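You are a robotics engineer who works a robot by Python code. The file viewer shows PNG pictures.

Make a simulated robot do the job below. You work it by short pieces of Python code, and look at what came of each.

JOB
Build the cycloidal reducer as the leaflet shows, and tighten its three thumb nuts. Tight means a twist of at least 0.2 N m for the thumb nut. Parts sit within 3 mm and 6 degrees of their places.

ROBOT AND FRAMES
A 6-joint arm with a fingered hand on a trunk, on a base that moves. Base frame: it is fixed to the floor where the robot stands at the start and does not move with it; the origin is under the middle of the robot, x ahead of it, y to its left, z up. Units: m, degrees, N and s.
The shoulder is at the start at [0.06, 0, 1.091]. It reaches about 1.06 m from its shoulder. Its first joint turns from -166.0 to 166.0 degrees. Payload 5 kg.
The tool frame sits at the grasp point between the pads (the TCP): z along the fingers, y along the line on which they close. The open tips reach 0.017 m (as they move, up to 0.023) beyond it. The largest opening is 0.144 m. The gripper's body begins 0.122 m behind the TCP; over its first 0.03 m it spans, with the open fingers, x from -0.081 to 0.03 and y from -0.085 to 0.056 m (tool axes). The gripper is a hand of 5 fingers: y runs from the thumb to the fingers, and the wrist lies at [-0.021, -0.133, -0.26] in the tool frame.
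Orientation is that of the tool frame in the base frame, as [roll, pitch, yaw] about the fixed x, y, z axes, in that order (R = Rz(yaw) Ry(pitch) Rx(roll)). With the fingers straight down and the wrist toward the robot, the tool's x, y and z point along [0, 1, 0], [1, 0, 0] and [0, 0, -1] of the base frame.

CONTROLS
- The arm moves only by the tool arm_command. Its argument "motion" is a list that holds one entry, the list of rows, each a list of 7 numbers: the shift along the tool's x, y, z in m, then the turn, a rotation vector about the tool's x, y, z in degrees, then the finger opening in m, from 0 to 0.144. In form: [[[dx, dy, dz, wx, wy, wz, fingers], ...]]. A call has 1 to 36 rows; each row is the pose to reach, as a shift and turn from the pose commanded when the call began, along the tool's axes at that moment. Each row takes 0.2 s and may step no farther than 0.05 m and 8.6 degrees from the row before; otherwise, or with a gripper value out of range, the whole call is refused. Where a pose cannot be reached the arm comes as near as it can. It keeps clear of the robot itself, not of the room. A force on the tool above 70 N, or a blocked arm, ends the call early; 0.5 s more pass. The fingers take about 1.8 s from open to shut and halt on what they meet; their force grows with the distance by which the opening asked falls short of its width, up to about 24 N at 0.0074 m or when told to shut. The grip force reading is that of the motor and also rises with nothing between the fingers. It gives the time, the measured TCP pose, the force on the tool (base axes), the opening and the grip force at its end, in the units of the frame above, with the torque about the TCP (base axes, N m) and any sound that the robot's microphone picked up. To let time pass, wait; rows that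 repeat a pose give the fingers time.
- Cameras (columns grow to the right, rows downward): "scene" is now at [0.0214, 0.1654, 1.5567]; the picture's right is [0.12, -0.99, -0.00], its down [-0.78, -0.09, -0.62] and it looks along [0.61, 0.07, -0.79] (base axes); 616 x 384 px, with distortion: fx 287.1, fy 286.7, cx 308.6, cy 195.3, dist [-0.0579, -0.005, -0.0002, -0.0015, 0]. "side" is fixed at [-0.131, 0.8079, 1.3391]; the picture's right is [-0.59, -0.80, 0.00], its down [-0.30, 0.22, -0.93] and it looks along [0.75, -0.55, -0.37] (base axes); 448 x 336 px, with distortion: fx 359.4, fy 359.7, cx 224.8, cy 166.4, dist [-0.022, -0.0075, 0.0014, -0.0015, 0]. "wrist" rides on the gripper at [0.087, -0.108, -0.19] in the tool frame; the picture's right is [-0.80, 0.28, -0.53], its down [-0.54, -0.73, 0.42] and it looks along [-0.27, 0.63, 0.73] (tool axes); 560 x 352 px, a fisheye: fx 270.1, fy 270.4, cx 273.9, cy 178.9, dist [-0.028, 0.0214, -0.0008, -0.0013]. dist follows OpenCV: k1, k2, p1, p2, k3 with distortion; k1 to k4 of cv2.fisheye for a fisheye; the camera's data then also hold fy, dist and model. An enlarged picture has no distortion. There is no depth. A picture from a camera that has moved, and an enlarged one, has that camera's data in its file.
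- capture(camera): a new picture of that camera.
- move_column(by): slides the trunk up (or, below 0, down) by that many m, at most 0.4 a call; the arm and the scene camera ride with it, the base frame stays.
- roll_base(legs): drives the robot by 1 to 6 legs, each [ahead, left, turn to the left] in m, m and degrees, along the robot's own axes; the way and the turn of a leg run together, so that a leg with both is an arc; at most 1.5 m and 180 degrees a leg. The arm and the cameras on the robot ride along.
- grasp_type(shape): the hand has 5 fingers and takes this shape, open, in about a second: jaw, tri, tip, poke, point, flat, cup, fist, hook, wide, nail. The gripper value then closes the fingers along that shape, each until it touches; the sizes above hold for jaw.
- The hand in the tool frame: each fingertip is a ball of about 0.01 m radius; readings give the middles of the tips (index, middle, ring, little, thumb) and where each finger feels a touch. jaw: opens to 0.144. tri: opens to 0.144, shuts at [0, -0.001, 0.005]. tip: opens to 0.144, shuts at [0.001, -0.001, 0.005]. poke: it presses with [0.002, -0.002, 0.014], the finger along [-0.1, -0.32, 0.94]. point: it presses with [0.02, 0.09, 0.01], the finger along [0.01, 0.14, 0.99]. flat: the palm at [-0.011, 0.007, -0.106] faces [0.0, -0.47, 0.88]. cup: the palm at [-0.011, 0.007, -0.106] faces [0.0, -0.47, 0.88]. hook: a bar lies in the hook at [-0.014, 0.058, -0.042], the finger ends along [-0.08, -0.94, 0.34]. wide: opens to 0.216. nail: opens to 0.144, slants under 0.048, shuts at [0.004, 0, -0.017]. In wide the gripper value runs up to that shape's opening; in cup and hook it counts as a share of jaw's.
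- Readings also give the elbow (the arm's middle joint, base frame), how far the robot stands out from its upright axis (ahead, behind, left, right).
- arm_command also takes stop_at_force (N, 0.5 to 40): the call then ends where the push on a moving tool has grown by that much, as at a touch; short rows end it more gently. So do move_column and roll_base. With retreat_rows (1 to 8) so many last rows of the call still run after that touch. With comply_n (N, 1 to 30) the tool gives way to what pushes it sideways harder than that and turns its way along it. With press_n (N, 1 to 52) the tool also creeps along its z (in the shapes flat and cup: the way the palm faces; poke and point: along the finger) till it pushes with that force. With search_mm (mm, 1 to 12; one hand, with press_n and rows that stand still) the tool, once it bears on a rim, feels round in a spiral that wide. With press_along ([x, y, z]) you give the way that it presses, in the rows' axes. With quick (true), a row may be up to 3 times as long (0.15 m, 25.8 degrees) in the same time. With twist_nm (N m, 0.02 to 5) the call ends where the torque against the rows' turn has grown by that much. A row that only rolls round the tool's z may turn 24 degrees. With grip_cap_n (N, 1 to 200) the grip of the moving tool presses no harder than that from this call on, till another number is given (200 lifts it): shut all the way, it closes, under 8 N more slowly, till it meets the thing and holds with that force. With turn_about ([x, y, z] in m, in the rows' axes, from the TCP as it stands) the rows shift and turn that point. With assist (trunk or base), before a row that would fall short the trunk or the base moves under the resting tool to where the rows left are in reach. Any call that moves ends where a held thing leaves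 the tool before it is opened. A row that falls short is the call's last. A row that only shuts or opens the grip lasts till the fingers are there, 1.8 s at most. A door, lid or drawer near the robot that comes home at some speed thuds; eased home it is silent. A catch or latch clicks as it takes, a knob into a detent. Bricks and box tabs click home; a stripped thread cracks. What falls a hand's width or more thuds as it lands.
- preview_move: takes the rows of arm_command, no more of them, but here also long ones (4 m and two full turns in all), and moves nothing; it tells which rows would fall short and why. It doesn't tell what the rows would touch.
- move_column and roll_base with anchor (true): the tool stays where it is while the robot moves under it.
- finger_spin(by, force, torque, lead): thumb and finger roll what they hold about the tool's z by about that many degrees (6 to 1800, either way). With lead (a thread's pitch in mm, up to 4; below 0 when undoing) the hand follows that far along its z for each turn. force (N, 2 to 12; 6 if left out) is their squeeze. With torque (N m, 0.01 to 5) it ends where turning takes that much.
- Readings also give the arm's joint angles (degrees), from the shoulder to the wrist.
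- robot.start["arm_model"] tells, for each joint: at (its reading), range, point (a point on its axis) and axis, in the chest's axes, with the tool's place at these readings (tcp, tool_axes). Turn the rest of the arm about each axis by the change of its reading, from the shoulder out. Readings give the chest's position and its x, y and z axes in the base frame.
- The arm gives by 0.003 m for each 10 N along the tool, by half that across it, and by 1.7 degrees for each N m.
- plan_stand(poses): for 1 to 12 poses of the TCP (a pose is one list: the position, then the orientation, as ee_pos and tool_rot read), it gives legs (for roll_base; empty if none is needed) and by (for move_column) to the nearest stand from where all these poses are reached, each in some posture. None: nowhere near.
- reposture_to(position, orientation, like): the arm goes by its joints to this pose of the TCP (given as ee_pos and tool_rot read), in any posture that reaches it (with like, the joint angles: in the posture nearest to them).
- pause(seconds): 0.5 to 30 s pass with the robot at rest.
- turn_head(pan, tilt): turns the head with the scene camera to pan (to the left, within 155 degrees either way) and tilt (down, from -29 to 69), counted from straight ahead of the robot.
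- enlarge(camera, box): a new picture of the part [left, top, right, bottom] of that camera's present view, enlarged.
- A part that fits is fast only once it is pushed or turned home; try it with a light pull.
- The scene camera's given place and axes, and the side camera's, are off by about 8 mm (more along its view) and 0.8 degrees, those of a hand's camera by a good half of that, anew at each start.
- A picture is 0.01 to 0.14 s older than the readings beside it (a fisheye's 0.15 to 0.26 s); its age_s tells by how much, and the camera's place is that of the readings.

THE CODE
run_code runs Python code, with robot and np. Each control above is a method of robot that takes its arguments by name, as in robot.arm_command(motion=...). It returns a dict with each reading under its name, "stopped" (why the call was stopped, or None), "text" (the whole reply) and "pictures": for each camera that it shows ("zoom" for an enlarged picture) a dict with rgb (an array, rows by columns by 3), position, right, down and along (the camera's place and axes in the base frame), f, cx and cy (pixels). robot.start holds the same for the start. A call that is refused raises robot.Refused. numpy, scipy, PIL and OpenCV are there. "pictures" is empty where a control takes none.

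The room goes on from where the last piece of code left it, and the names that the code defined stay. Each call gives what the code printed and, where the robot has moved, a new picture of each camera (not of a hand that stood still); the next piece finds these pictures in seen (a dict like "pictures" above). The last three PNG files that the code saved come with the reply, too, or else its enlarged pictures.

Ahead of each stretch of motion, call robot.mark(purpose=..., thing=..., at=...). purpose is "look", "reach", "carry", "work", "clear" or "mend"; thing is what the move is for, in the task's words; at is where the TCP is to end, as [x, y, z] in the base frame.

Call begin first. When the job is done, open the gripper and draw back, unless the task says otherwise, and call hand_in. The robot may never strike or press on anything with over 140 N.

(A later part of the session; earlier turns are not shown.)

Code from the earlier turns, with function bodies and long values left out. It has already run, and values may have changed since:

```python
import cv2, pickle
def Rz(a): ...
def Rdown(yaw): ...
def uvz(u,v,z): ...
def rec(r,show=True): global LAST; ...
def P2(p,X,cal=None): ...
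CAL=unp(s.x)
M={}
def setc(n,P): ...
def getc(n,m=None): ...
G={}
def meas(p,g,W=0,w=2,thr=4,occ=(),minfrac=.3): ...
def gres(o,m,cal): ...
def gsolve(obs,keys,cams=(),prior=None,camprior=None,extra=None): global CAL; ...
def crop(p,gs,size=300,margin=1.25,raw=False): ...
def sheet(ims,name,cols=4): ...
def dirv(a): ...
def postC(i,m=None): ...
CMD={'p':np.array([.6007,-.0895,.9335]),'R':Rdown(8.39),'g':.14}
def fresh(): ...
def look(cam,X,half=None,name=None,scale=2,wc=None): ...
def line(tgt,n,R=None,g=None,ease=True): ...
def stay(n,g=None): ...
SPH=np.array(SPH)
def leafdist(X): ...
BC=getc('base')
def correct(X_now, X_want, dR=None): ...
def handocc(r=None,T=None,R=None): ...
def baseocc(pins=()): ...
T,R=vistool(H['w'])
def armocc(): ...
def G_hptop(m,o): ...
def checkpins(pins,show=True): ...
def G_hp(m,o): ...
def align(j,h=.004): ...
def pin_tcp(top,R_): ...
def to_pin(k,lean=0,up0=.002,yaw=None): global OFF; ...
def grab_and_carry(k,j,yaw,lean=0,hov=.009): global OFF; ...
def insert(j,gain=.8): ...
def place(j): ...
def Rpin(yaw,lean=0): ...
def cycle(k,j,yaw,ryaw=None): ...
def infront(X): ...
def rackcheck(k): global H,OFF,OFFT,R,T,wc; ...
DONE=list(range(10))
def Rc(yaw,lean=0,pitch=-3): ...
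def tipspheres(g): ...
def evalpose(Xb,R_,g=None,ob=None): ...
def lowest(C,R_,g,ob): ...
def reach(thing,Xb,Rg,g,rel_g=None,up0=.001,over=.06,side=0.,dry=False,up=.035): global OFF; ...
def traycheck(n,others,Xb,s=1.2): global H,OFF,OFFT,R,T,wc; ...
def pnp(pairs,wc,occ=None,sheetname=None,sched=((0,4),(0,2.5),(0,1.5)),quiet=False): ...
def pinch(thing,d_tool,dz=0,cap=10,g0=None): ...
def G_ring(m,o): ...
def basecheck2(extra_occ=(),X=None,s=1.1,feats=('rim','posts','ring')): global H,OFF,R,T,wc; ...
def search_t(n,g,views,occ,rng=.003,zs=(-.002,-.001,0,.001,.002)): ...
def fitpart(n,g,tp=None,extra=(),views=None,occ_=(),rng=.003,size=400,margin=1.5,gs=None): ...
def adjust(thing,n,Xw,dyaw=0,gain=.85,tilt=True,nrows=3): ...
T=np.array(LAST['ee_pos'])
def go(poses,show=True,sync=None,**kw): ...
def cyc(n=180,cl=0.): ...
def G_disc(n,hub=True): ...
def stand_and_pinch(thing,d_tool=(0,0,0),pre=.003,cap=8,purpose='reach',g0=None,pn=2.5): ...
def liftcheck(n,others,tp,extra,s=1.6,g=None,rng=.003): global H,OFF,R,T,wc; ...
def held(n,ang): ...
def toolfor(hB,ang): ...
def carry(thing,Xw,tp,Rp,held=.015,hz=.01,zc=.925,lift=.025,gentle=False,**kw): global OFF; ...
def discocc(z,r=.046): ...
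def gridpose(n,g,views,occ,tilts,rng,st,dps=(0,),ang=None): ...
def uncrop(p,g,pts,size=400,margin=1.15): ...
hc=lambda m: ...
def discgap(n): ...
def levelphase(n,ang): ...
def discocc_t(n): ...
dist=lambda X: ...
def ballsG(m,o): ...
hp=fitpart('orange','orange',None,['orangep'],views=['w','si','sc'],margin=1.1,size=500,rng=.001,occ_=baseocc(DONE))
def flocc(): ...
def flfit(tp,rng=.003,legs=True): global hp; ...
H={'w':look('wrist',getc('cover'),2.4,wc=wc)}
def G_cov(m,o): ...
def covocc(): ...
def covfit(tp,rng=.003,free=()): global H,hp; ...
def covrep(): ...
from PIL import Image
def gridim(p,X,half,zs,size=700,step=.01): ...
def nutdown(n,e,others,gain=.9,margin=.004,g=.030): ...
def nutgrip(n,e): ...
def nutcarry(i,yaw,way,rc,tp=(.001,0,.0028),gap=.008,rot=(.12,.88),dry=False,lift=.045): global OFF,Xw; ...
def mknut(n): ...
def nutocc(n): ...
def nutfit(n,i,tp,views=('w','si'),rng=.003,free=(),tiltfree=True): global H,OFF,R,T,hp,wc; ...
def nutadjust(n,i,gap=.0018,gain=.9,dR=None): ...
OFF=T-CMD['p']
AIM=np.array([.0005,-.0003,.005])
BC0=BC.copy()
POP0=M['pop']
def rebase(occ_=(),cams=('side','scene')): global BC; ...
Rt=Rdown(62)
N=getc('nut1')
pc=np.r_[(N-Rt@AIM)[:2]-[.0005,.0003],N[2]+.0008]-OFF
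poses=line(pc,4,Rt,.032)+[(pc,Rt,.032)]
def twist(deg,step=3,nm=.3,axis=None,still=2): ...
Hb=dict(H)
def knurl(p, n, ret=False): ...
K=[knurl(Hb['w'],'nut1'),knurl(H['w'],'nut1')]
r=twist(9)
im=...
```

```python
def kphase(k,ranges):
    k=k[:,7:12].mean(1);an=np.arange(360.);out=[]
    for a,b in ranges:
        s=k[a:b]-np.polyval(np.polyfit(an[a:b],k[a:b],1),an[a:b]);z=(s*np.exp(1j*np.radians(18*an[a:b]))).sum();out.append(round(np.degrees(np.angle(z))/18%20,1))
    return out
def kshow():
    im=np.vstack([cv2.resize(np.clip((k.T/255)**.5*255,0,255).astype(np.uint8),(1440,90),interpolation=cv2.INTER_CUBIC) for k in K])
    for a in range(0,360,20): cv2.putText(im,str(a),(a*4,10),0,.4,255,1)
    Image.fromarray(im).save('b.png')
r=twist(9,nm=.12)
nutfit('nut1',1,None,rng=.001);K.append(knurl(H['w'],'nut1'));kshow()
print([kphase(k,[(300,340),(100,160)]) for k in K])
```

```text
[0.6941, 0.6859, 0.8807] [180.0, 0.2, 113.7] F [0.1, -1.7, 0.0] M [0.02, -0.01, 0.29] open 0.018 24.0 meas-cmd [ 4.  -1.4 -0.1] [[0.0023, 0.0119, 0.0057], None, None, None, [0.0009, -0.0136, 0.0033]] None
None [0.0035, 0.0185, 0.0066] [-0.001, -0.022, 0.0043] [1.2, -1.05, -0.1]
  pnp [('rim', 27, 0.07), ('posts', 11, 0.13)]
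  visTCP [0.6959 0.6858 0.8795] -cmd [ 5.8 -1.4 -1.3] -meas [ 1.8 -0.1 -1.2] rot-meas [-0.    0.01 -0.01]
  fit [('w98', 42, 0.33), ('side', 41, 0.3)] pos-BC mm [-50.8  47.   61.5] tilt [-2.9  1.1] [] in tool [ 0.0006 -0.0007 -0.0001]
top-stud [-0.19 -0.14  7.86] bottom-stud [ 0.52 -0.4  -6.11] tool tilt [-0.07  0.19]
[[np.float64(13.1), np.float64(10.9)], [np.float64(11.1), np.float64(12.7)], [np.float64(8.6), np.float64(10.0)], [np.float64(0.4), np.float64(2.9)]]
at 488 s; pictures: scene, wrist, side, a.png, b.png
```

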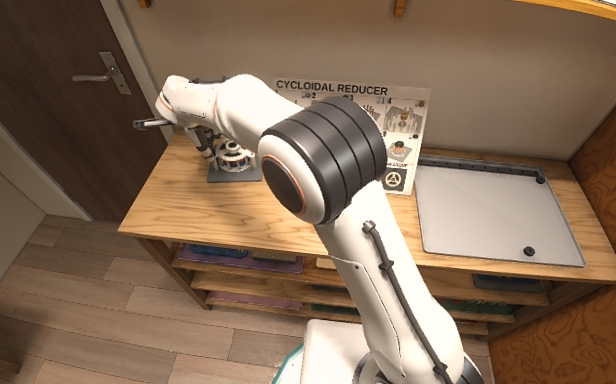

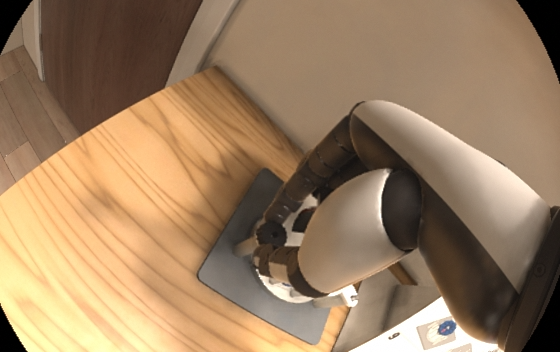

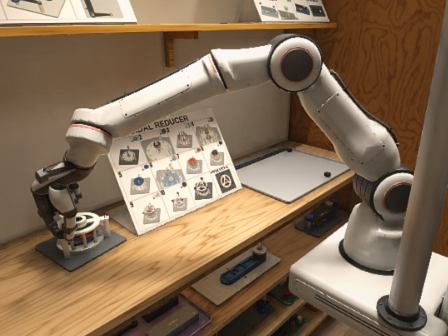

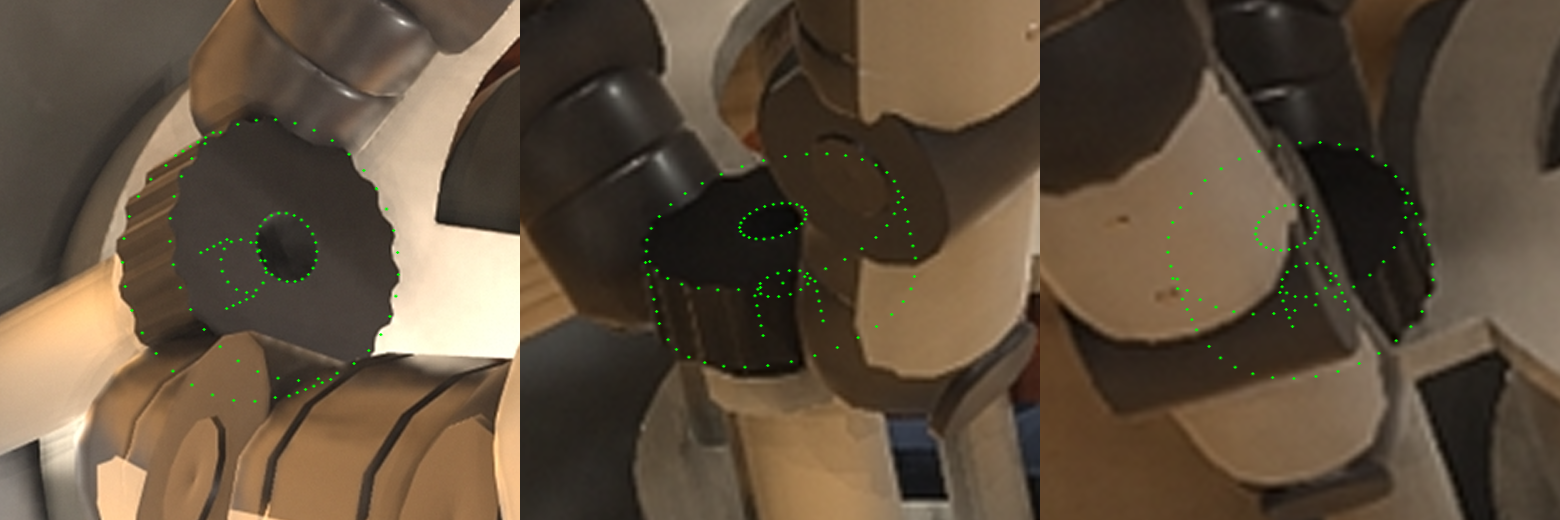

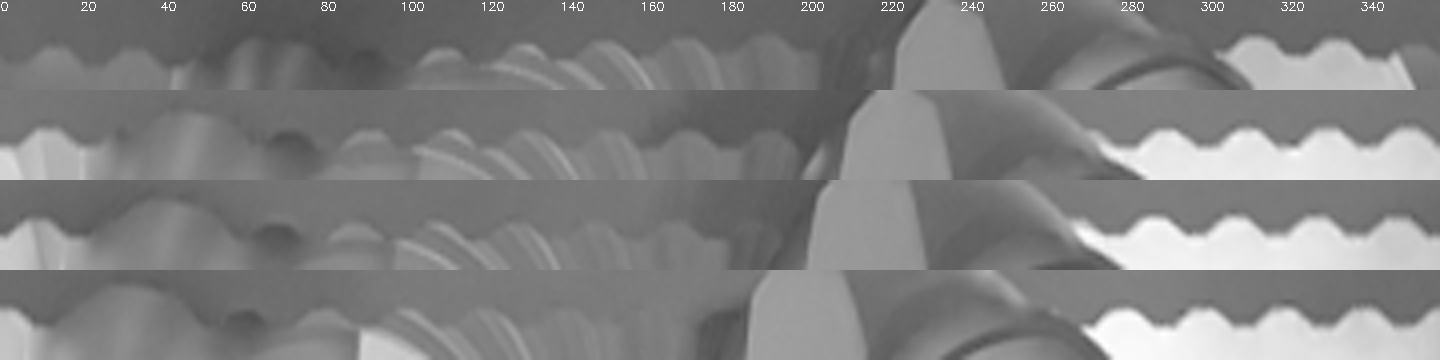

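```python
PLACED=['nut1'];setc('nut1',postC(1)+[0,0,.0192]);M['nut1tx']=M['nut1ty']=0
rebase()
AIM=np.array([.001,-.0003,.005]);Rg=Rc(-72,0,0);Xb=getc('nut2')+[0,0,.014]
for yw in(-72,-15,-5):
    pl=reach('thumb nut',Xb,Rc(yw,0,0),.030,rel_g=.032,dry=True,up=.035,over=.045);print(yw,len(pl))
```

```text
base moved [ 4.83 -1.92  0.  ] -0.34 [(67, 3.66), (27, 0.14)]
cover [-5.26  1.58 57.71] 7.08
clear leaflet 0.080 (row 4, sphere 30) wall 0.141 right 0.198
J6 min 25, J4 77..138, max step [7. 7. 9. 4. 4. 6.] err 0.0 end [ 42.   3. 131. -61.  25.  71.]
-72 26
clear leaflet 0.082 (row 4, sphere 30) wall 0.141 right 0.183
J6 min 29, J4 77..141, max step [ 8.  7.  9.  9.  2. 14.] err 0.0 end [ 60.   8. 125.  46.  36. -98.]
-15 26
clear leaflet 0.082 (row 4, sphere 30) wall 0.141 right 0.188
J6 min 29, J4 77..140, max step [ 9.  7.  9. 10.  3. 15.] err 0.0 end [  61.   11.  121.   42.   45. -108.]
-5 26
at 488 s; pictures: b.png
```

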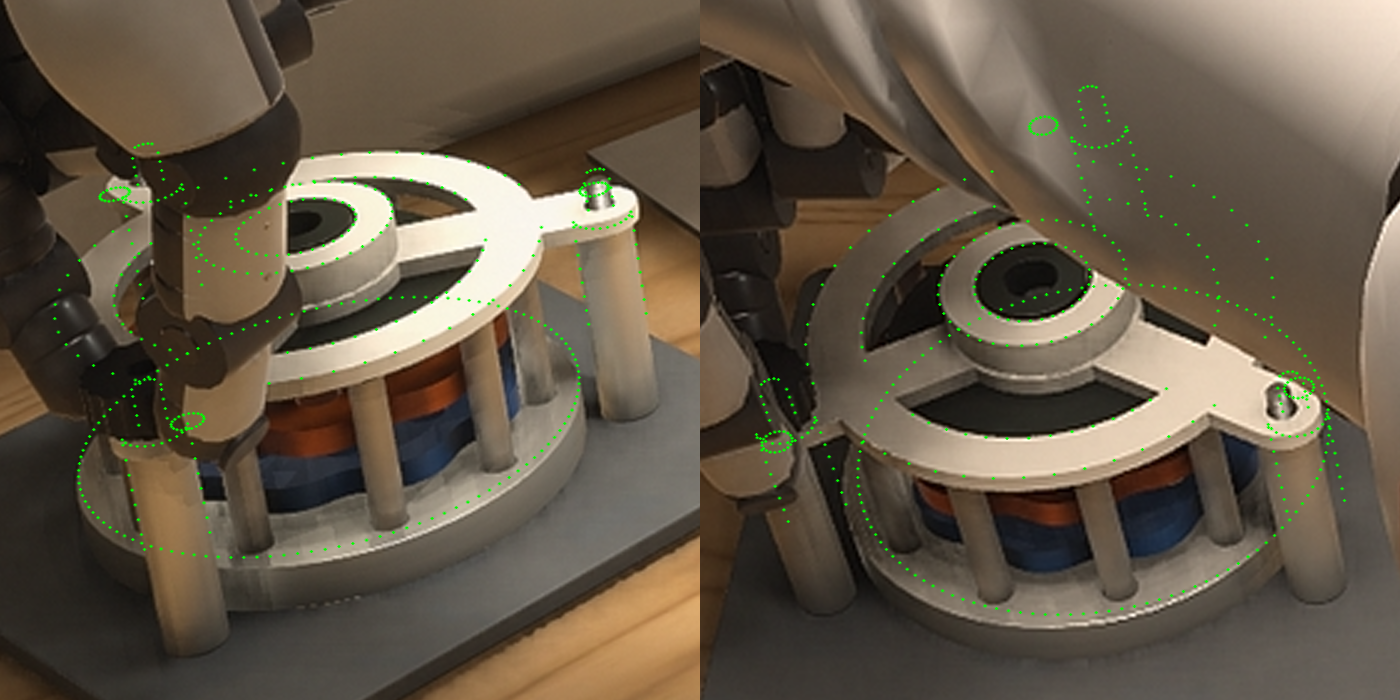

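```python
def setbase(dx,dy,da):
    global BC
    M['basex']=BC0[0]+dx;M['basey']=BC0[1]+dy;M['pop']=POP0+da;BC=BC0+[dx,dy,0]
    setc('cover',BC+[0.0002,0.0001,.0574]);M['cvp']=136.65+da
setbase(-.00006,-.0005,.36)
def rebase(occ_=(),cams=('side','scene'),arm=True,sp=.0007):
    fresh();o=handocc(T=T,R=R)+sum([nutocc(k) for k in PLACED],[])+list(occ_);stack=covocc()+flocc()+discocc(.028)+discocc(.012)
    zs=[look(c,BC+[0,0,.03],1.4) for c in cams];pr={'basex':(M['basex'],sp),'basey':(M['basey'],sp),'pop':(M['pop'],1)}
    for z in zs: z['occ']=armocc() if arm else []
    for w in(2.5,2,1.5):
        obs=[x for z in zs for x in[meas(z,'rim',0,w,4,o+stack+baseocc(DONE),.1),meas(z,'posts',0,w,4,o+stack,.1)] if x is not None and len(x['e'])]
        sd=gsolve(obs,['basex','basey','pop'],prior=pr)
    d=(M['basex']-BC0[0],M['basey']-BC0[1],M['pop']-POP0);setbase(*d)
    print('base moved',np.round(np.array(d)*[1e3,1e3,1],2),[(x['p']['cam'],len(x['e']),round(float(np.median(np.abs(gres(x,M,CAL)))),2)) for x in obs])
    sheet([crop(z,['rim','posts','cov'],700,1.15) for z in zs],'b.png',2)
rebase(arm=False)
```

```text
base moved [-0.18 -0.51  0.34] [('side', 66, 0.17), ('side', 24, 0.09), ('scene', 51, 0.15), ('scene', 22, 0.1)]
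at 488 s; pictures: b.png
```

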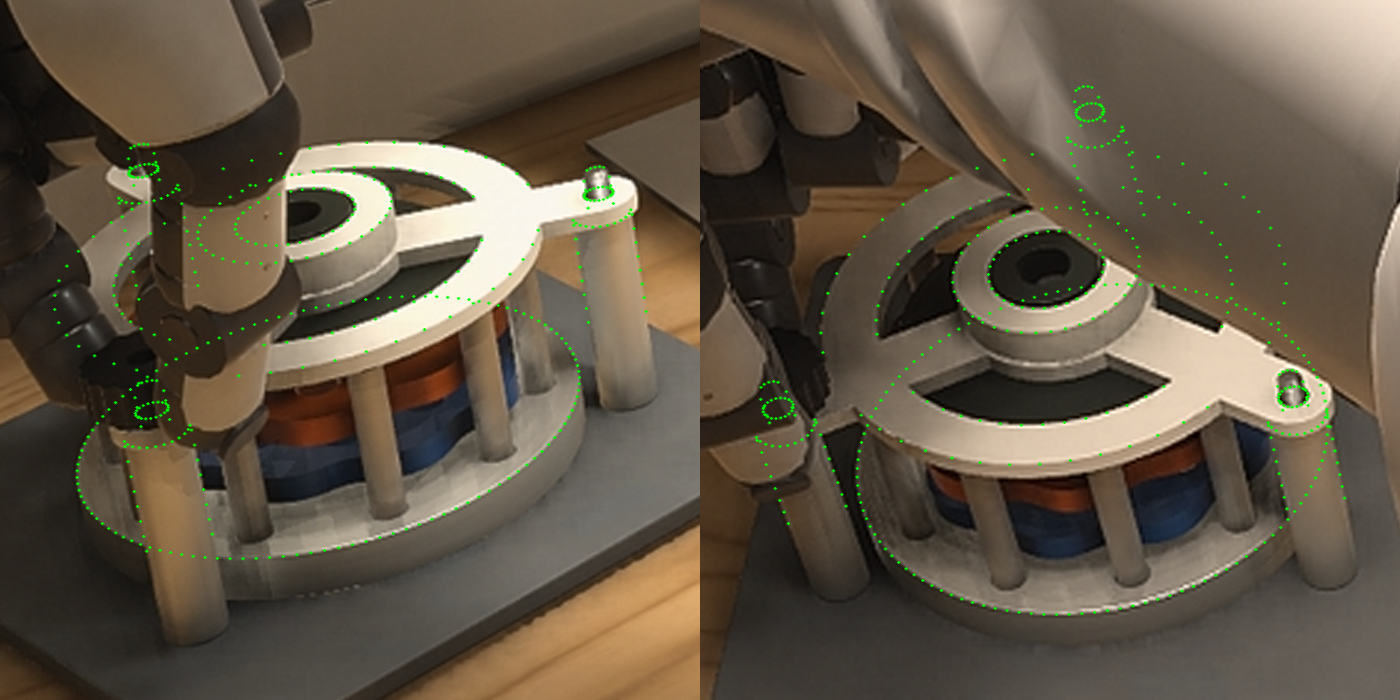

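```python
robot.mark(purpose='clear',thing='thumb nut',at=[float(x) for x in CMD['p']])
r=go(stay(2,.031))
nutfit('nut1',1,None,rng=.001);K.append(knurl(H['w'],'nut1'));print(kphase(K[-1],[(300,340),(100,160)]))
setc('nut1',postC(1)+[0,0,.0192]);M['nut1tx']=M['nut1ty']=0
OFFT=np.array([.002,-.0025,0.]);LASTTHING='thumb nut'
Rg=Rc(-72,0,0);Xb=getc('nut2')+[0,0,.014]
reach('thumb nut',Xb,Rg,.030,up=.04,over=.045)
e=traycheck('nut2',['rack','nut3'],Xb,s=1.2)
for v,c in(('si','side'),('sc','scene')): H[v]=look(c,getc('nut2'),1)
sheet([crop(H[v],['nut2'],500,3) for v in('w','si','sc')],'a.png',3)
```

```text
[0.6927, 0.6841, 0.8812] [-179.8, 0.2, 113.1] F [0.8, -1.1, 0.4] M [0.0, 0.05, -0.03] open 0.0313 0.0 meas-cmd [ 2.6 -3.2  0.4] None None
  pnp [('rim', 18, 0.05), ('posts', 14, 0.14)]
  visTCP [0.6958 0.6857 0.8801] -cmd [ 5.7 -1.5 -0.6] -meas [ 3.1  1.6 -1.1] rot-meas [ 0.01 -0.01 -0.  ]
  fit [('w99', 47, 0.35), ('side', 41, 0.31)] pos-BC mm [-50.2  46.8  61.1] tilt [-1.5 -1.8] [] in tool [ 0.0002 -0.0003  0.0009]
top-stud [ 0.39 -0.39  7.5 ] bottom-stud [ 0.76  0.04 -6.49] tool tilt [0.09 0.25]
[np.float64(0.2), np.float64(1.2)]
clear leaflet 0.083 (row 29, sphere 30) wall 0.138 right 0.198
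J6 min 25, J4 77..138, max step [7. 6. 9. 4. 4. 6.] err 0.0 end [ 42.   3. 131. -61.  25.  72.]
None [0.1, -0.5, -0.2] None None [-0.0002, 0.0257, 0.0066] [-0.0003, -0.0269, 0.0043]
  pnp [('nut2', 24, 0.37), ('rack', 167, 0.22), ('rack', 95, 0.16), ('nut3', 62, 0.58)]
  visTCP [ 0.6386 -0.2331  0.8369] -cmd [ 4.1 -3.   1.4] -meas [ 1.6 -2.2 -1.8] rot-meas [0.01 0.04 0.03]
  to go (tool, mm) [-1.7 -1.4  1.4]
at 496 s; pictures: scene, wrist, side, a.png
```

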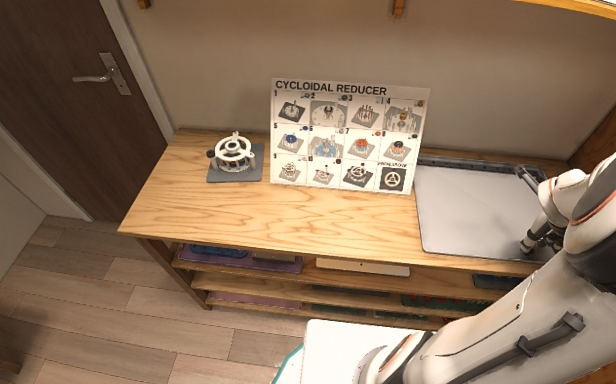

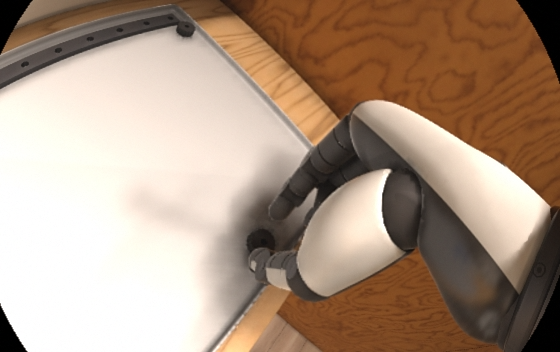

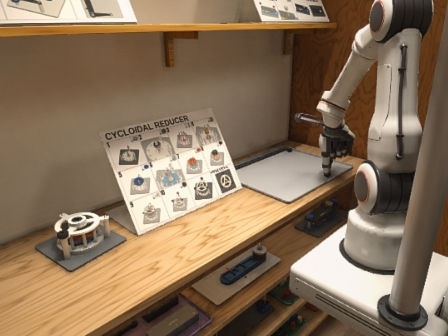

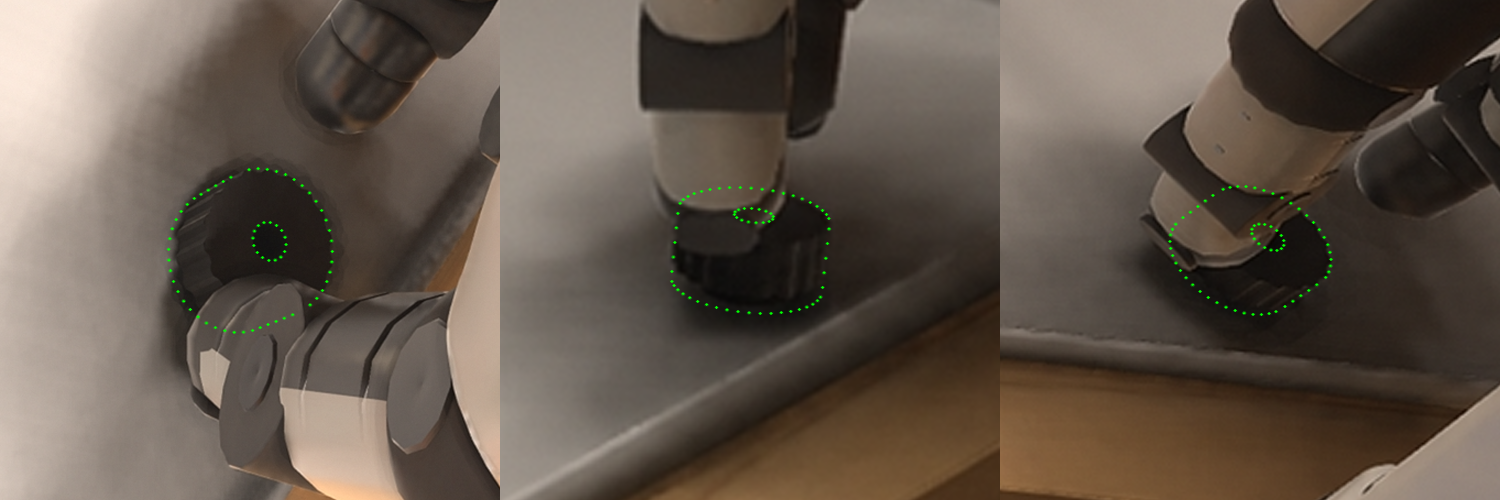

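```python
e=nutdown('nut2',e,['rack','nut3'])
```

```text
[0.6371, -0.2311, 0.8239] [179.9, 0.1, 26.2] F [1.0, -1.0, 0.4] M [-0.04, 0.01, 0.0] open 0.0305 0.0 meas-cmd [ 4.5 -1.6  1.4] None None
 [0.6363, -0.2324, 0.8216] [179.9, 0.0, 26.2] F [-0.4, -0.7, 2.4] M [-0.05, -0.01, -0.03] open 0.0307 0.0 meas-cmd [ 3.7 -2.9  0. ] [[0.0045, 0.0284, 0.0174], None, None, None, [0.0053, -0.0307, 0.0183]] None
  pnp [('nut2', 28, 0.6), ('rack', 162, 0.2), ('nut3', 62, 0.48)]
  visTCP [ 0.6382 -0.2332  0.82  ] -cmd [ 5.6 -3.6 -1.6] -meas [ 1.9 -0.8 -1.6] rot-meas [-0.14 -0.08 -0.01]
  to go (tool, mm) [-1.2 -1.3 -0. ]
[-0.0002, 0.0257, 0.0066] [-0.0003, -0.0269, 0.0043]
at 499 s; pictures: scene, wrist, side, a.png
```

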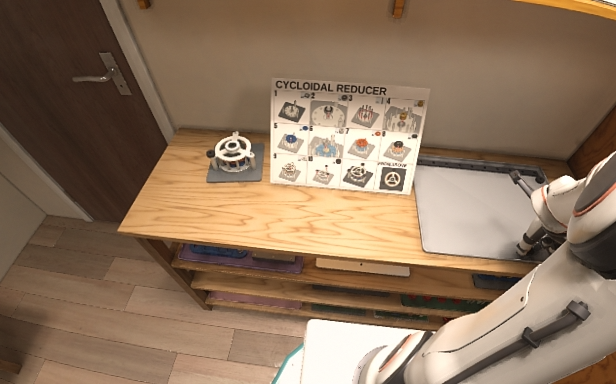

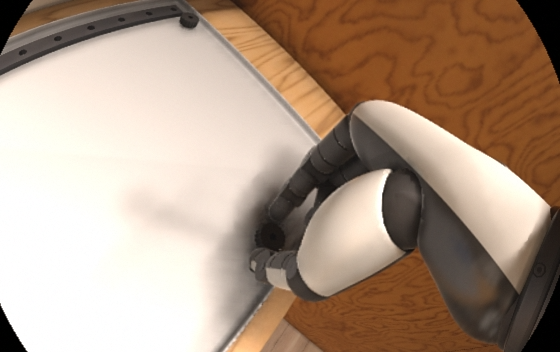

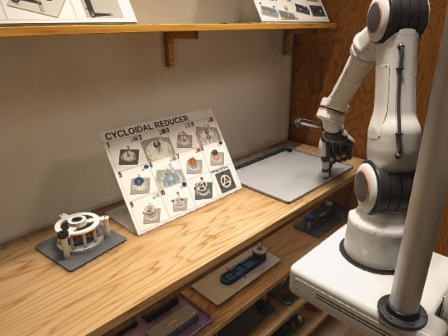

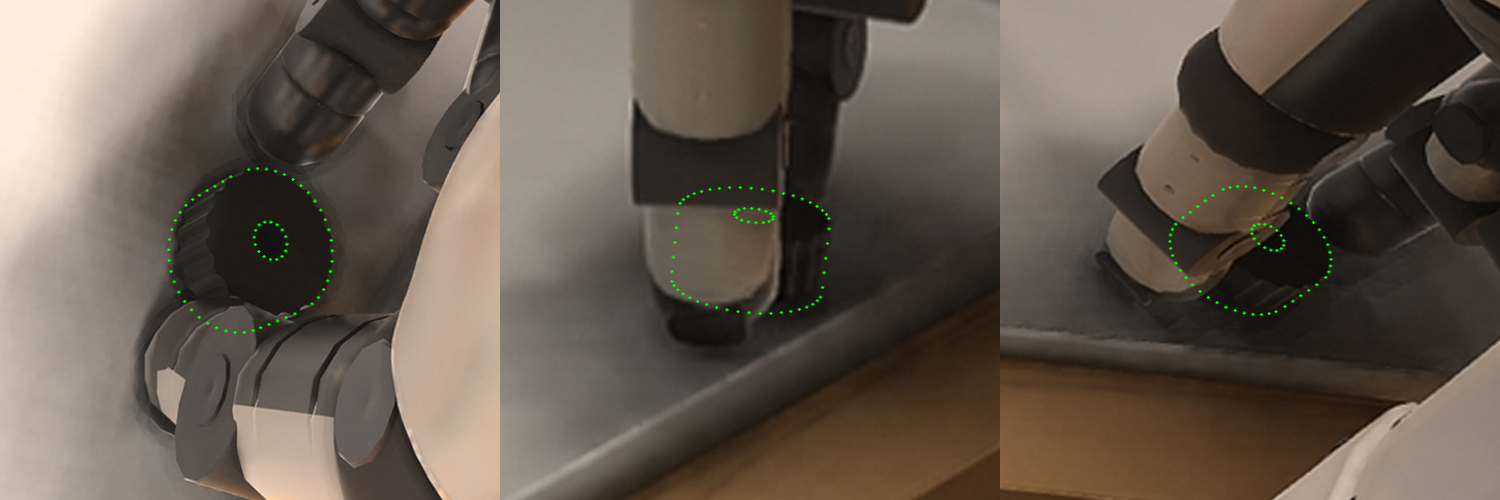

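```python
nutgrip('nut2',np.array([-.0006,-.0012,0]))
G['leafedge']=lambda m,o:(lambda X:(X,X+[0,0,1e-4]))(np.array([uvz(.756+.15*t,.400,.80+.266*t) for t in np.linspace(0,1,40)]+[postC(2)+[0,0,z] for z in np.linspace(0,.1,11)]))
ims=[]
for c in('side','scene'):
    z=look(c,uvz(.83,.42,.93),3.);ims.append(crop(z,'leafedge',700,1.2))
sheet(ims,'b.png',2)
```

```text
[0.636, -0.232, 0.8215] [179.9, 0.0, 26.2] F [0.0, -0.9, 3.7] M [0.0, -0.03, 0.0] open 0.0215 5.9 meas-cmd [ 4.1 -2.8  0. ] [[0.0011, 0.0148, 0.0092], None, None, None, [-0.0004, -0.017, 0.0076]] None
[0.001, 0.02, 0.0061] [0.0001, -0.0217, 0.0044]
at 500 s; pictures: scene, wrist, side, a.png, b.png
```

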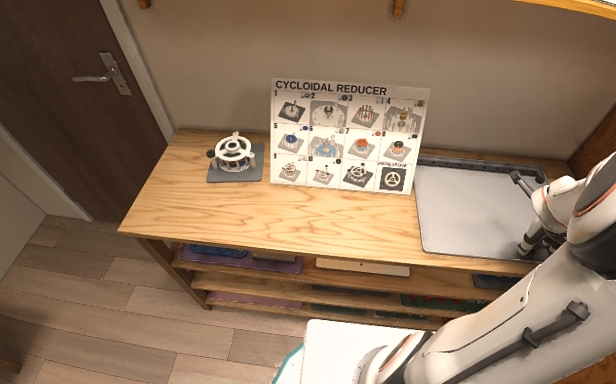

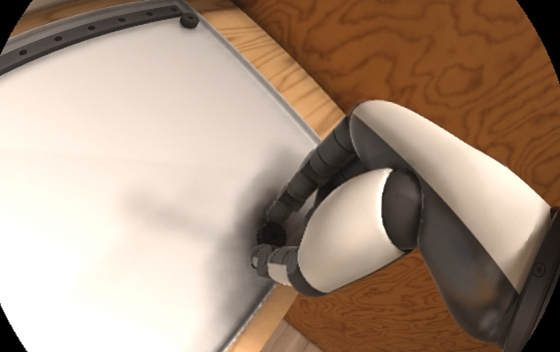

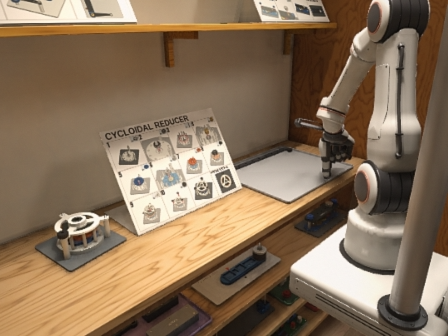

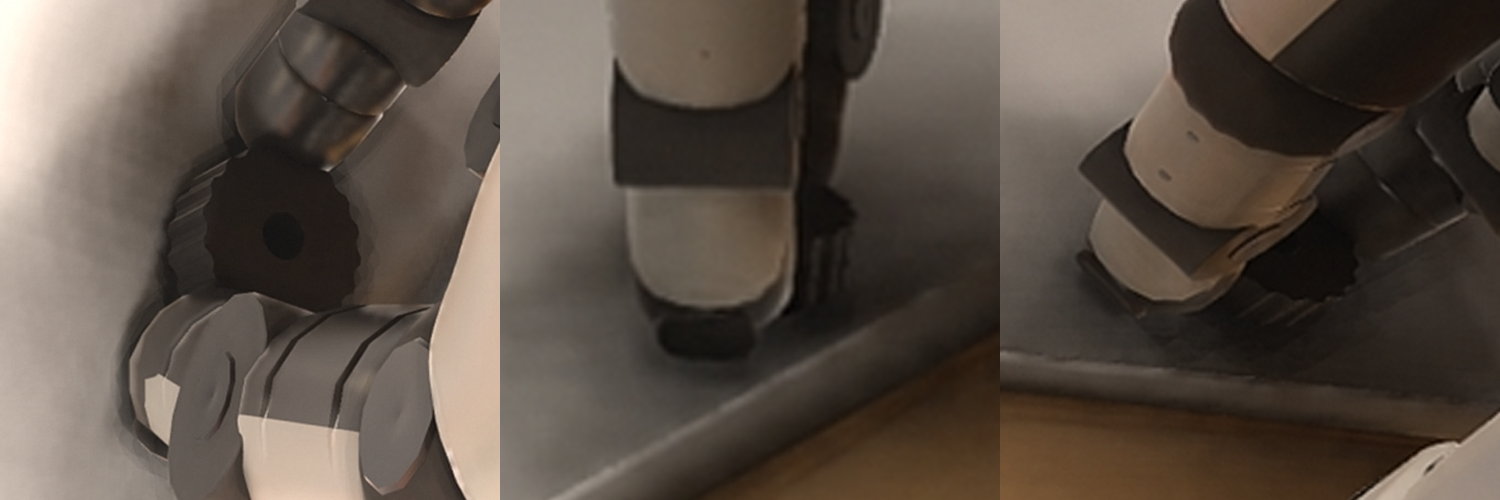

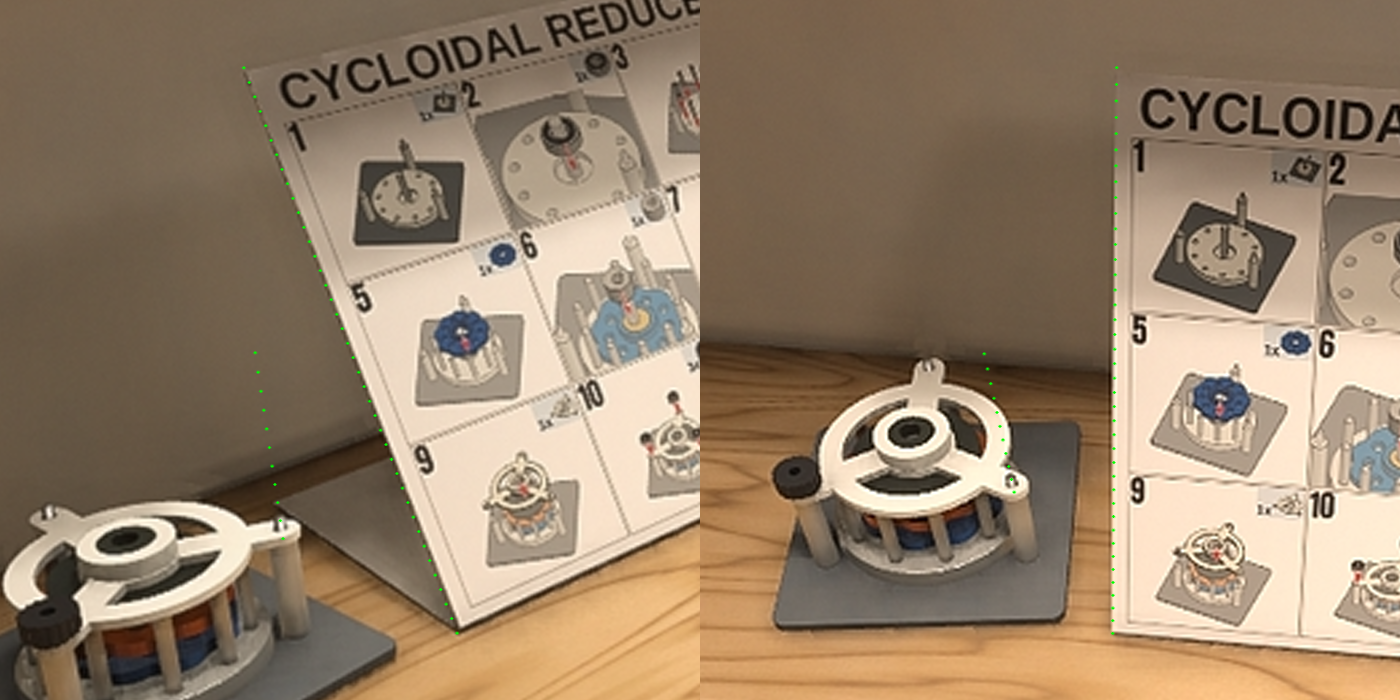

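```python
def leafclr(Tw,R_,g=.03):
    S=np.vstack([SPH[:30],tipspheres(g)]);X=Tw+S[:,:3]@R_.T;d=leafdist(X)-S[:,3];i=d.argmin();return round(d[i]*1e3,1),np.round(S[i,:3],3).tolist()
for yw in(-60,-55,-50,-45,-40,-35,-30,-25,-20,40,45,50,55,60,65):
    print(yw,[leafclr(postC(2)+[0,0,z],Rc(yw,0,0))[0] for z in(.019,.025,.04,.06,.08)],leafclr(postC(2)+[0,0,.02],Rc(yw,0,0))[1],'lean-4',leafclr(postC(2)+[0,0,.02],Rc(yw,-4,0)))
```

```text
-60 [np.float64(6.1), np.float64(7.8), np.float64(8.0), np.float64(9.0), np.float64(13.8)] [-0.014, 0.043, -0.046] lean-4 (np.float64(6.7), [-0.014, 0.043, -0.046])
-55 [np.float64(5.4), np.float64(6.7), np.float64(11.0), np.float64(11.0), np.float64(14.5)] [-0.014, 0.043, -0.046] lean-4 (np.float64(6.6), [-0.014, 0.043, -0.046])
-50 [np.float64(5.6), np.float64(6.5), np.float64(10.1), np.float64(13.9), np.float64(16.1)] [-0.014, 0.043, -0.046] lean-4 (np.float64(7.4), [-0.014, 0.043, -0.046])
-45 [np.float64(6.8), np.float64(7.2), np.float64(9.8), np.float64(15.8), np.float64(18.5)] [-0.014, 0.043, -0.046] lean-4 (np.float64(9.0), [-0.014, 0.043, -0.046])
-40 [np.float64(6.9), np.float64(8.7), np.float64(10.2), np.float64(15.2), np.float64(21.6)] [-0.036, 0.038, -0.056] lean-4 (np.float64(7.9), [-0.036, 0.038, -0.056])
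-35 [np.float64(3.8), np.float64(6.4), np.float64(11.6), np.float64(15.4), np.float64(21.6)] [-0.036, 0.038, -0.056] lean-4 (np.float64(5.6), [-0.036, 0.038, -0.056])
-30 [np.float64(1.5), np.float64(3.7), np.float64(10.0), np.float64(16.3), np.float64(21.6)] [-0.036, 0.038, -0.056] lean-4 (np.float64(4.1), [-0.036, 0.038, -0.056])
-25 [np.float64(0.4), np.float64(2.1), np.float64(7.5), np.float64(16.1), np.float64(22.4)] [-0.036, 0.038, -0.056] lean-4 (np.float64(3.6), [-0.036, 0.038, -0.056])
-20 [np.float64(0.7), np.float64(1.7), np.float64(6.0), np.float64(13.7), np.float64(22.5)] [-0.036, 0.038, -0.056] lean-4 (np.float64(4.4), [-0.036, 0.038, -0.056])
40 [np.float64(3.1), np.float64(3.3), np.float64(5.7), np.float64(11.8), np.float64(18.1)] [-0.056, 0.0, -0.07] lean-4 (np.float64(7.5), [-0.056, 0.0, -0.07])
45 [np.float64(6.7), np.float64(6.4), np.float64(7.5), np.float64(12.1), np.float64(19.0)] [-0.056, 0.0, -0.07] lean-4 (np.float64(10.0), [-0.056, 0.0, -0.07])
50 [np.float64(10.1), np.float64(10.3), np.float64(10.3), np.float64(13.5), np.float64(19.4)] [-0.062, 0.01, -0.12] lean-4 (np.float64(13.3), [-0.056, 0.0, -0.07])
55 [np.float64(11.4), np.float64(14.3), np.float64(13.9), np.float64(16.0), np.float64(20.7)] [-0.062, -0.02, -0.138] lean-4 (np.float64(16.9), [-0.056, 0.0, -0.07])
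60 [np.float64(9.2), np.float64(11.9), np.float64(18.0), np.float64(19.2), np.float64(22.9)] [-0.062, -0.02, -0.138] lean-4 (np.float64(20.2), [-0.062, -0.02, -0.138])
65 [np.float64(8.2), np.float64(10.7), np.float64(17.1), np.float64(23.0), np.float64(25.9)] [-0.062, -0.02, -0.138] lean-4 (np.float64(19.0), [-0.062, -0.02, -0.138])
at 500 s; pictures: none, as the robot has not moved
```

```python
for rot in((.12,.88),(.3,.9),(.4,.92)):
    pl=nutcarry(2,57,[uvz(.68,-.06,.90),uvz(.69,.50,.935)],[.15,.12],rot=rot,dry=True,tp=(.0005,-.0005,.003))
    print(rot,min(leafclr(p[0]+OFF,p[1],.022)[0] for p in pl))
for yw in(45,50,55,60,65,70,75,80):
    print(yw,[leafclr(postC(2)+[0,0,.022],Rc(yw,ln,0))[0] for ln in(0,-3,-6)],evalpose(postC(2)+[0,0,.017],Rc(yw,-3,0)))
```

```text
clear leaflet 0.016 (row 29, sphere 21) wall 0.085 right 0.202
J6 min 24, J4 90..139, max step [ 6.  6.  8.  8.  4. 11.] err 0.0 end [-30.  25.  91.  20.  39. -58.]
32
(0.12, 0.88) 15.7
clear leaflet 0.016 (row 36, sphere 21) wall 0.085 right 0.202
J6 min 24, J4 90..134, max step [ 5.  5.  6.  9.  4. 13.] err 0.0 end [-30.  25.  91.  20.  39. -58.]
39
(0.3, 0.9) 15.7
clear leaflet 0.016 (row 41, sphere 21) wall 0.085 right 0.202
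J6 min 24, J4 89..134, max step [ 4.  4.  6. 10.  5. 14.] err 0.0 end [-30.  25.  91.  20.  39. -58.]
44
(0.4, 0.92) 15.7
45 [np.float64(6.5), np.float64(9.1), np.float64(12.3)] leaf 9 wall 91 right 886 J4 94 J5 4 J6 29 J7 -29 e 0
50 [np.float64(10.5), np.float64(12.5), np.float64(15.1)] leaf 12 wall 90 right 879 J4 94 J5 11 J6 31 J7 -41 e 0
55 [np.float64(12.9), np.float64(16.2), np.float64(18.3)] leaf 16 wall 90 right 872 J4 92 J5 17 J6 33 J7 -52 e 0
60 [np.float64(10.5), np.float64(18.4), np.float64(21.9)] leaf 18 wall 90 right 867 J4 91 J5 21 J6 37 J7 -62 e 0
65 [np.float64(9.4), np.float64(17.2), np.float64(23.7)] leaf 17 wall 90 right 862 J4 90 J5 23 J6 41 J7 -71 e 0
70 [np.float64(9.7), np.float64(17.0), np.float64(21.1)] leaf 14 wall 91 right 858 J4 88 J5 25 J6 45 J7 -78 e 0
75 [np.float64(9.3), np.float64(17.7), np.float64(18.8)] leaf 10 wall 93 right 855 J4 86 J5 25 J6 49 J7 -85 e 0
80 [np.float64(6.9), np.float64(15.1), np.float64(16.6)] leaf 5 wall 95 right 854 J4 83 J5 25 J6 54 J7 -91 e 0
at 500 s; pictures: none, as the robot has not moved
```

```python
nutcarry(2,55,[uvz(.68,-.06,.90),uvz(.69,.50,.935)],[.15,.12],rot=(.08,.9),tp=(.0005,-.0005,.003),gap=.007)
nutfit('nut2',2,(.0005,-.0005,.003),views=('w','si','sc'))
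```

```text
clear leaflet 0.014 (row 56, sphere 21) wall 0.085 right 0.202
J6 min 24, J4 90..139, max step [ 5.  6.  8.  7.  4. 10.] err 0.0 end [-30.  25.  91.  18.  38. -54.]
30
 [0.7273, 0.5696, 0.8966] [-179.9, -0.1, 153.3] F [0.0, -0.4, 0.2] M [-0.01, -0.02, 0.0] open 0.0204 3.3 meas-cmd [ 2.3 -2.1 -2.2] [[-0.0016, 0.0136, 0.006], None, None, None, [-0.0021, -0.0129, 0.0039]] None
[-0.0004, 0.0197, 0.006] [0.0003, -0.0224, 0.0033]
  pnp [('rim', 46, 0.08), ('posts', 20, 0.09), ('ring', 19, 1.04)]
  visTCP [0.731  0.5711 0.8945] -cmd [ 6.  -0.7 -4.2] -meas [ 3.7  1.5 -2.1] rot-meas [-0.01 -0.02 -0.07]
  fit [('w103', 50, 0.22), ('side', 61, 0.29), ('scene', 27, 0.73)] pos-BC mm [-13.6 -68.8  73.3] tilt [0.9 1.6] [] in tool [-0.0013 -0.0002  0.0031]
top-stud [ 1.95 -1.41 19.67] bottom-stud [ 1.72 -1.8   5.67] tool tilt [0.12 0.06]
at 507 s; pictures: scene, wrist, side, a.png
```

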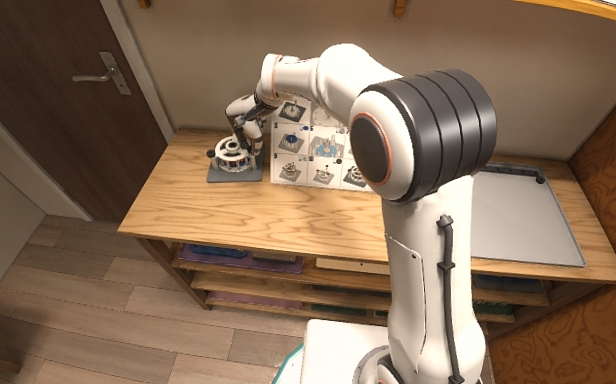

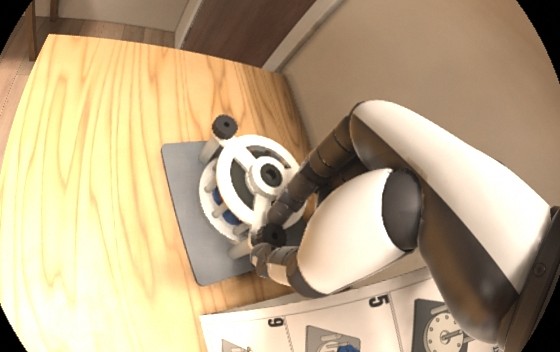

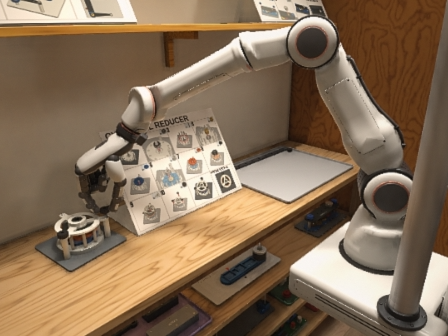

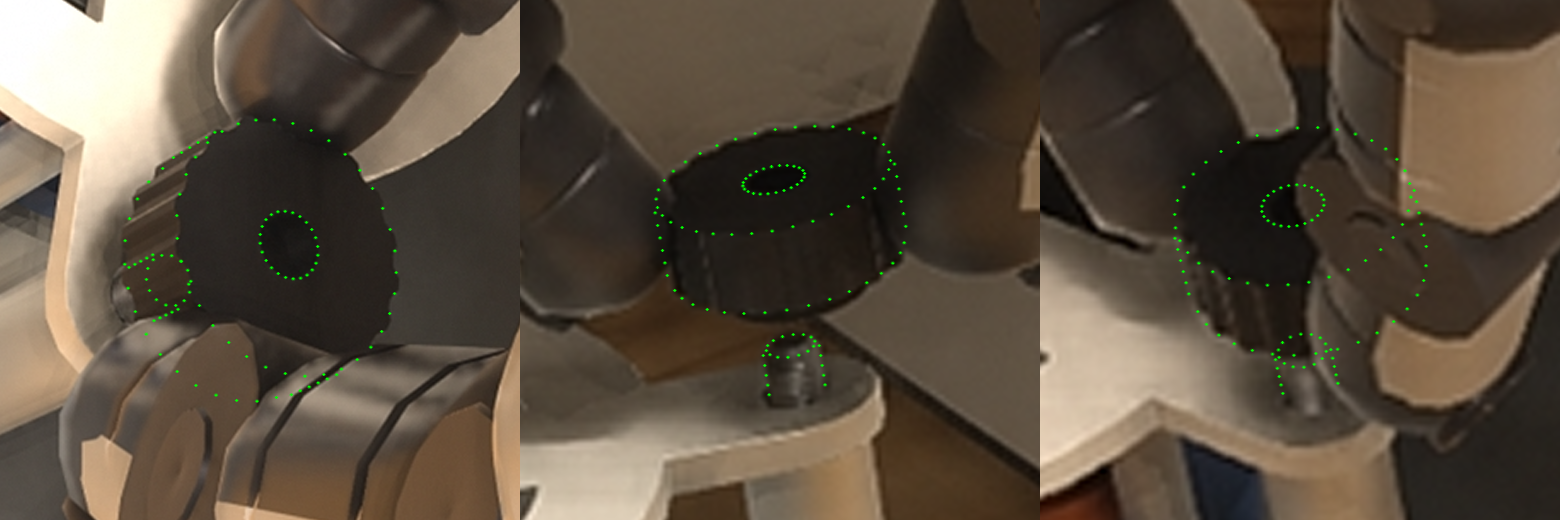

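```python
r=nutadjust('nut2',2,gap=.002,gain=.8)
nutfit('nut2',2,hp,views=('w','si'),rng=.0015)
```

```text
[0.7261, 0.5714, 0.8921] [-179.8, -0.1, 153.3] F [1.3, 0.1, -0.1] M [0.0, 0.0, 0.01] open 0.0184 2.8 meas-cmd [ 2.5 -1.8 -3. ] [[-0.0014, 0.0123, 0.0054], None, None, None, [-0.0029, -0.0128, 0.0056]] None
  pnp [('rim', 47, 0.1), ('posts', 18, 0.22), ('ring', 20, 1.0)]
  visTCP [0.7294 0.5722 0.8904] -cmd [ 5.8 -1.  -4.7] -meas [ 3.3  0.8 -1.7] rot-meas [-0.    0.   -0.02]
  fit [('w104', 37, 0.52), ('side', 63, 0.17)] pos-BC mm [-14.7 -68.2  68.4] tilt [-0.3 -0.5] [] in tool [-0.002  -0.0005  0.0038]
top-stud [ 0.9  -0.8  14.83] bottom-stud [ 0.98 -0.69  0.83] tool tilt [0.18 0.14]
at 508 s; pictures: scene, wrist, side, a.png
```

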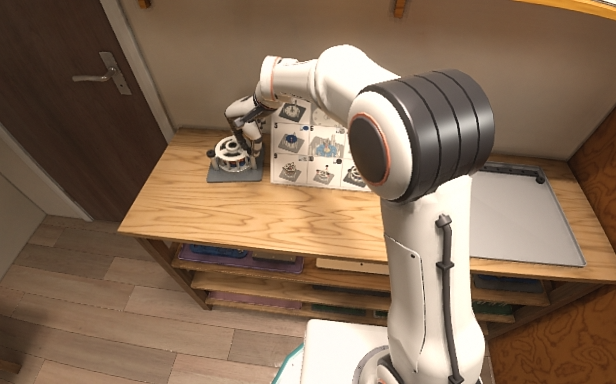

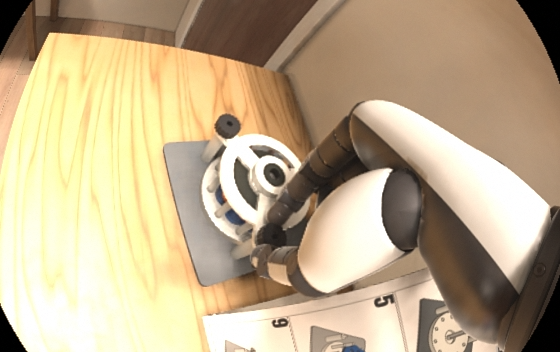

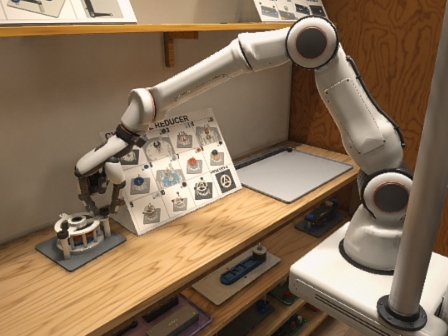

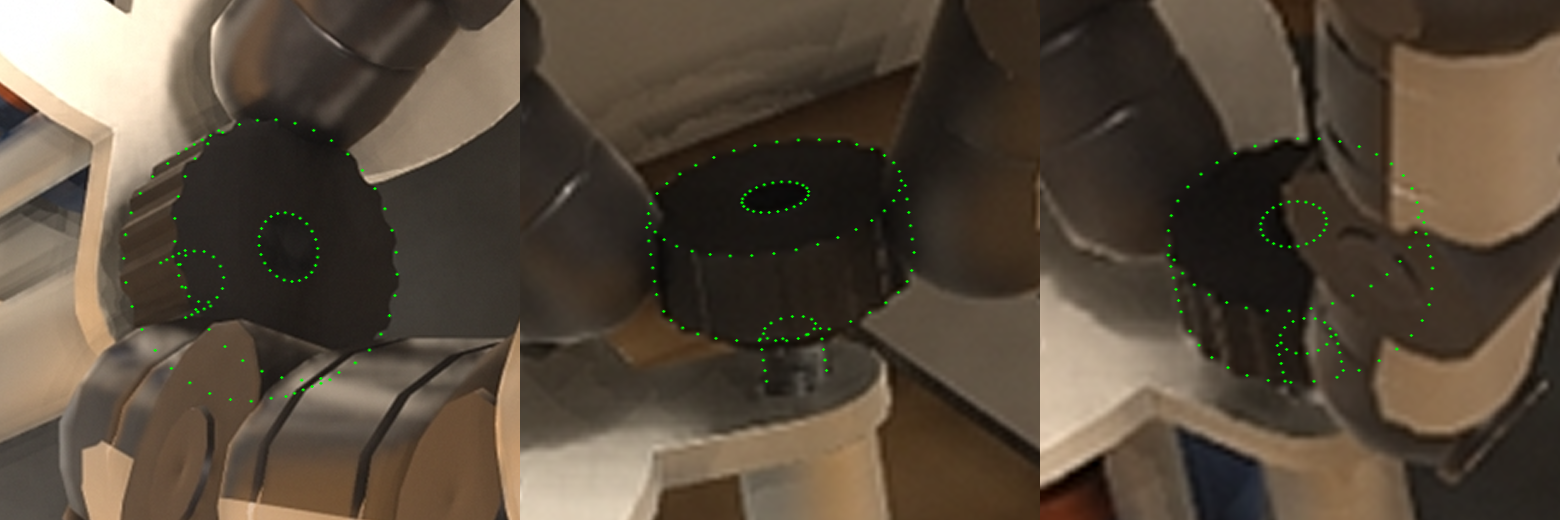

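```python
d=np.array([-.0012,.0008,0])
poses=[(CMD['p']+d*a-[0,0,z],CMD['R'],0.) for a,z in[(1,0),(1,.0007),(1,.002),(1,.0035),(1,.005)]]
robot.mark(purpose='carry',thing='thumb nut',at=[float(x) for x in poses[-1][0]])
r=go(poses,stop_at_force=2.)
nutfit('nut2',2,hp,views=('w','si'),rng=.002)
```

```text
[0.7255, 0.571, 0.8893] [-179.8, -0.1, 153.3] F [0.5, -0.2, 1.0] M [-0.01, 0.02, 0.01] open 0.0188 3.2 meas-cmd [ 3.1 -3.  -0.8] [[-0.0021, 0.0121, 0.0054], None, None, None, [-0.0016, -0.0135, 0.0044]] None
  pnp [('rim', 46, 0.06), ('posts', 16, 0.18), ('ring', 20, 1.05)]
  visTCP [0.7285 0.5729 0.888 ] -cmd [ 6.1 -1.1 -2. ] -meas [ 3.   1.9 -1.3] rot-meas [ 0.01 -0.   -0.04]
  fit [('w105', 40, 0.38), ('side', 64, 0.16)] pos-BC mm [-15.4 -67.4  65.5] tilt [-0.4 -0.4] [] in tool [-0.0021 -0.0003  0.0044]
top-stud [ 0.13 -0.01 11.89] bottom-stud [ 0.22  0.09 -2.11] tool tilt [0.18 0.12]
at 509 s; pictures: scene, wrist, side, a.png
```

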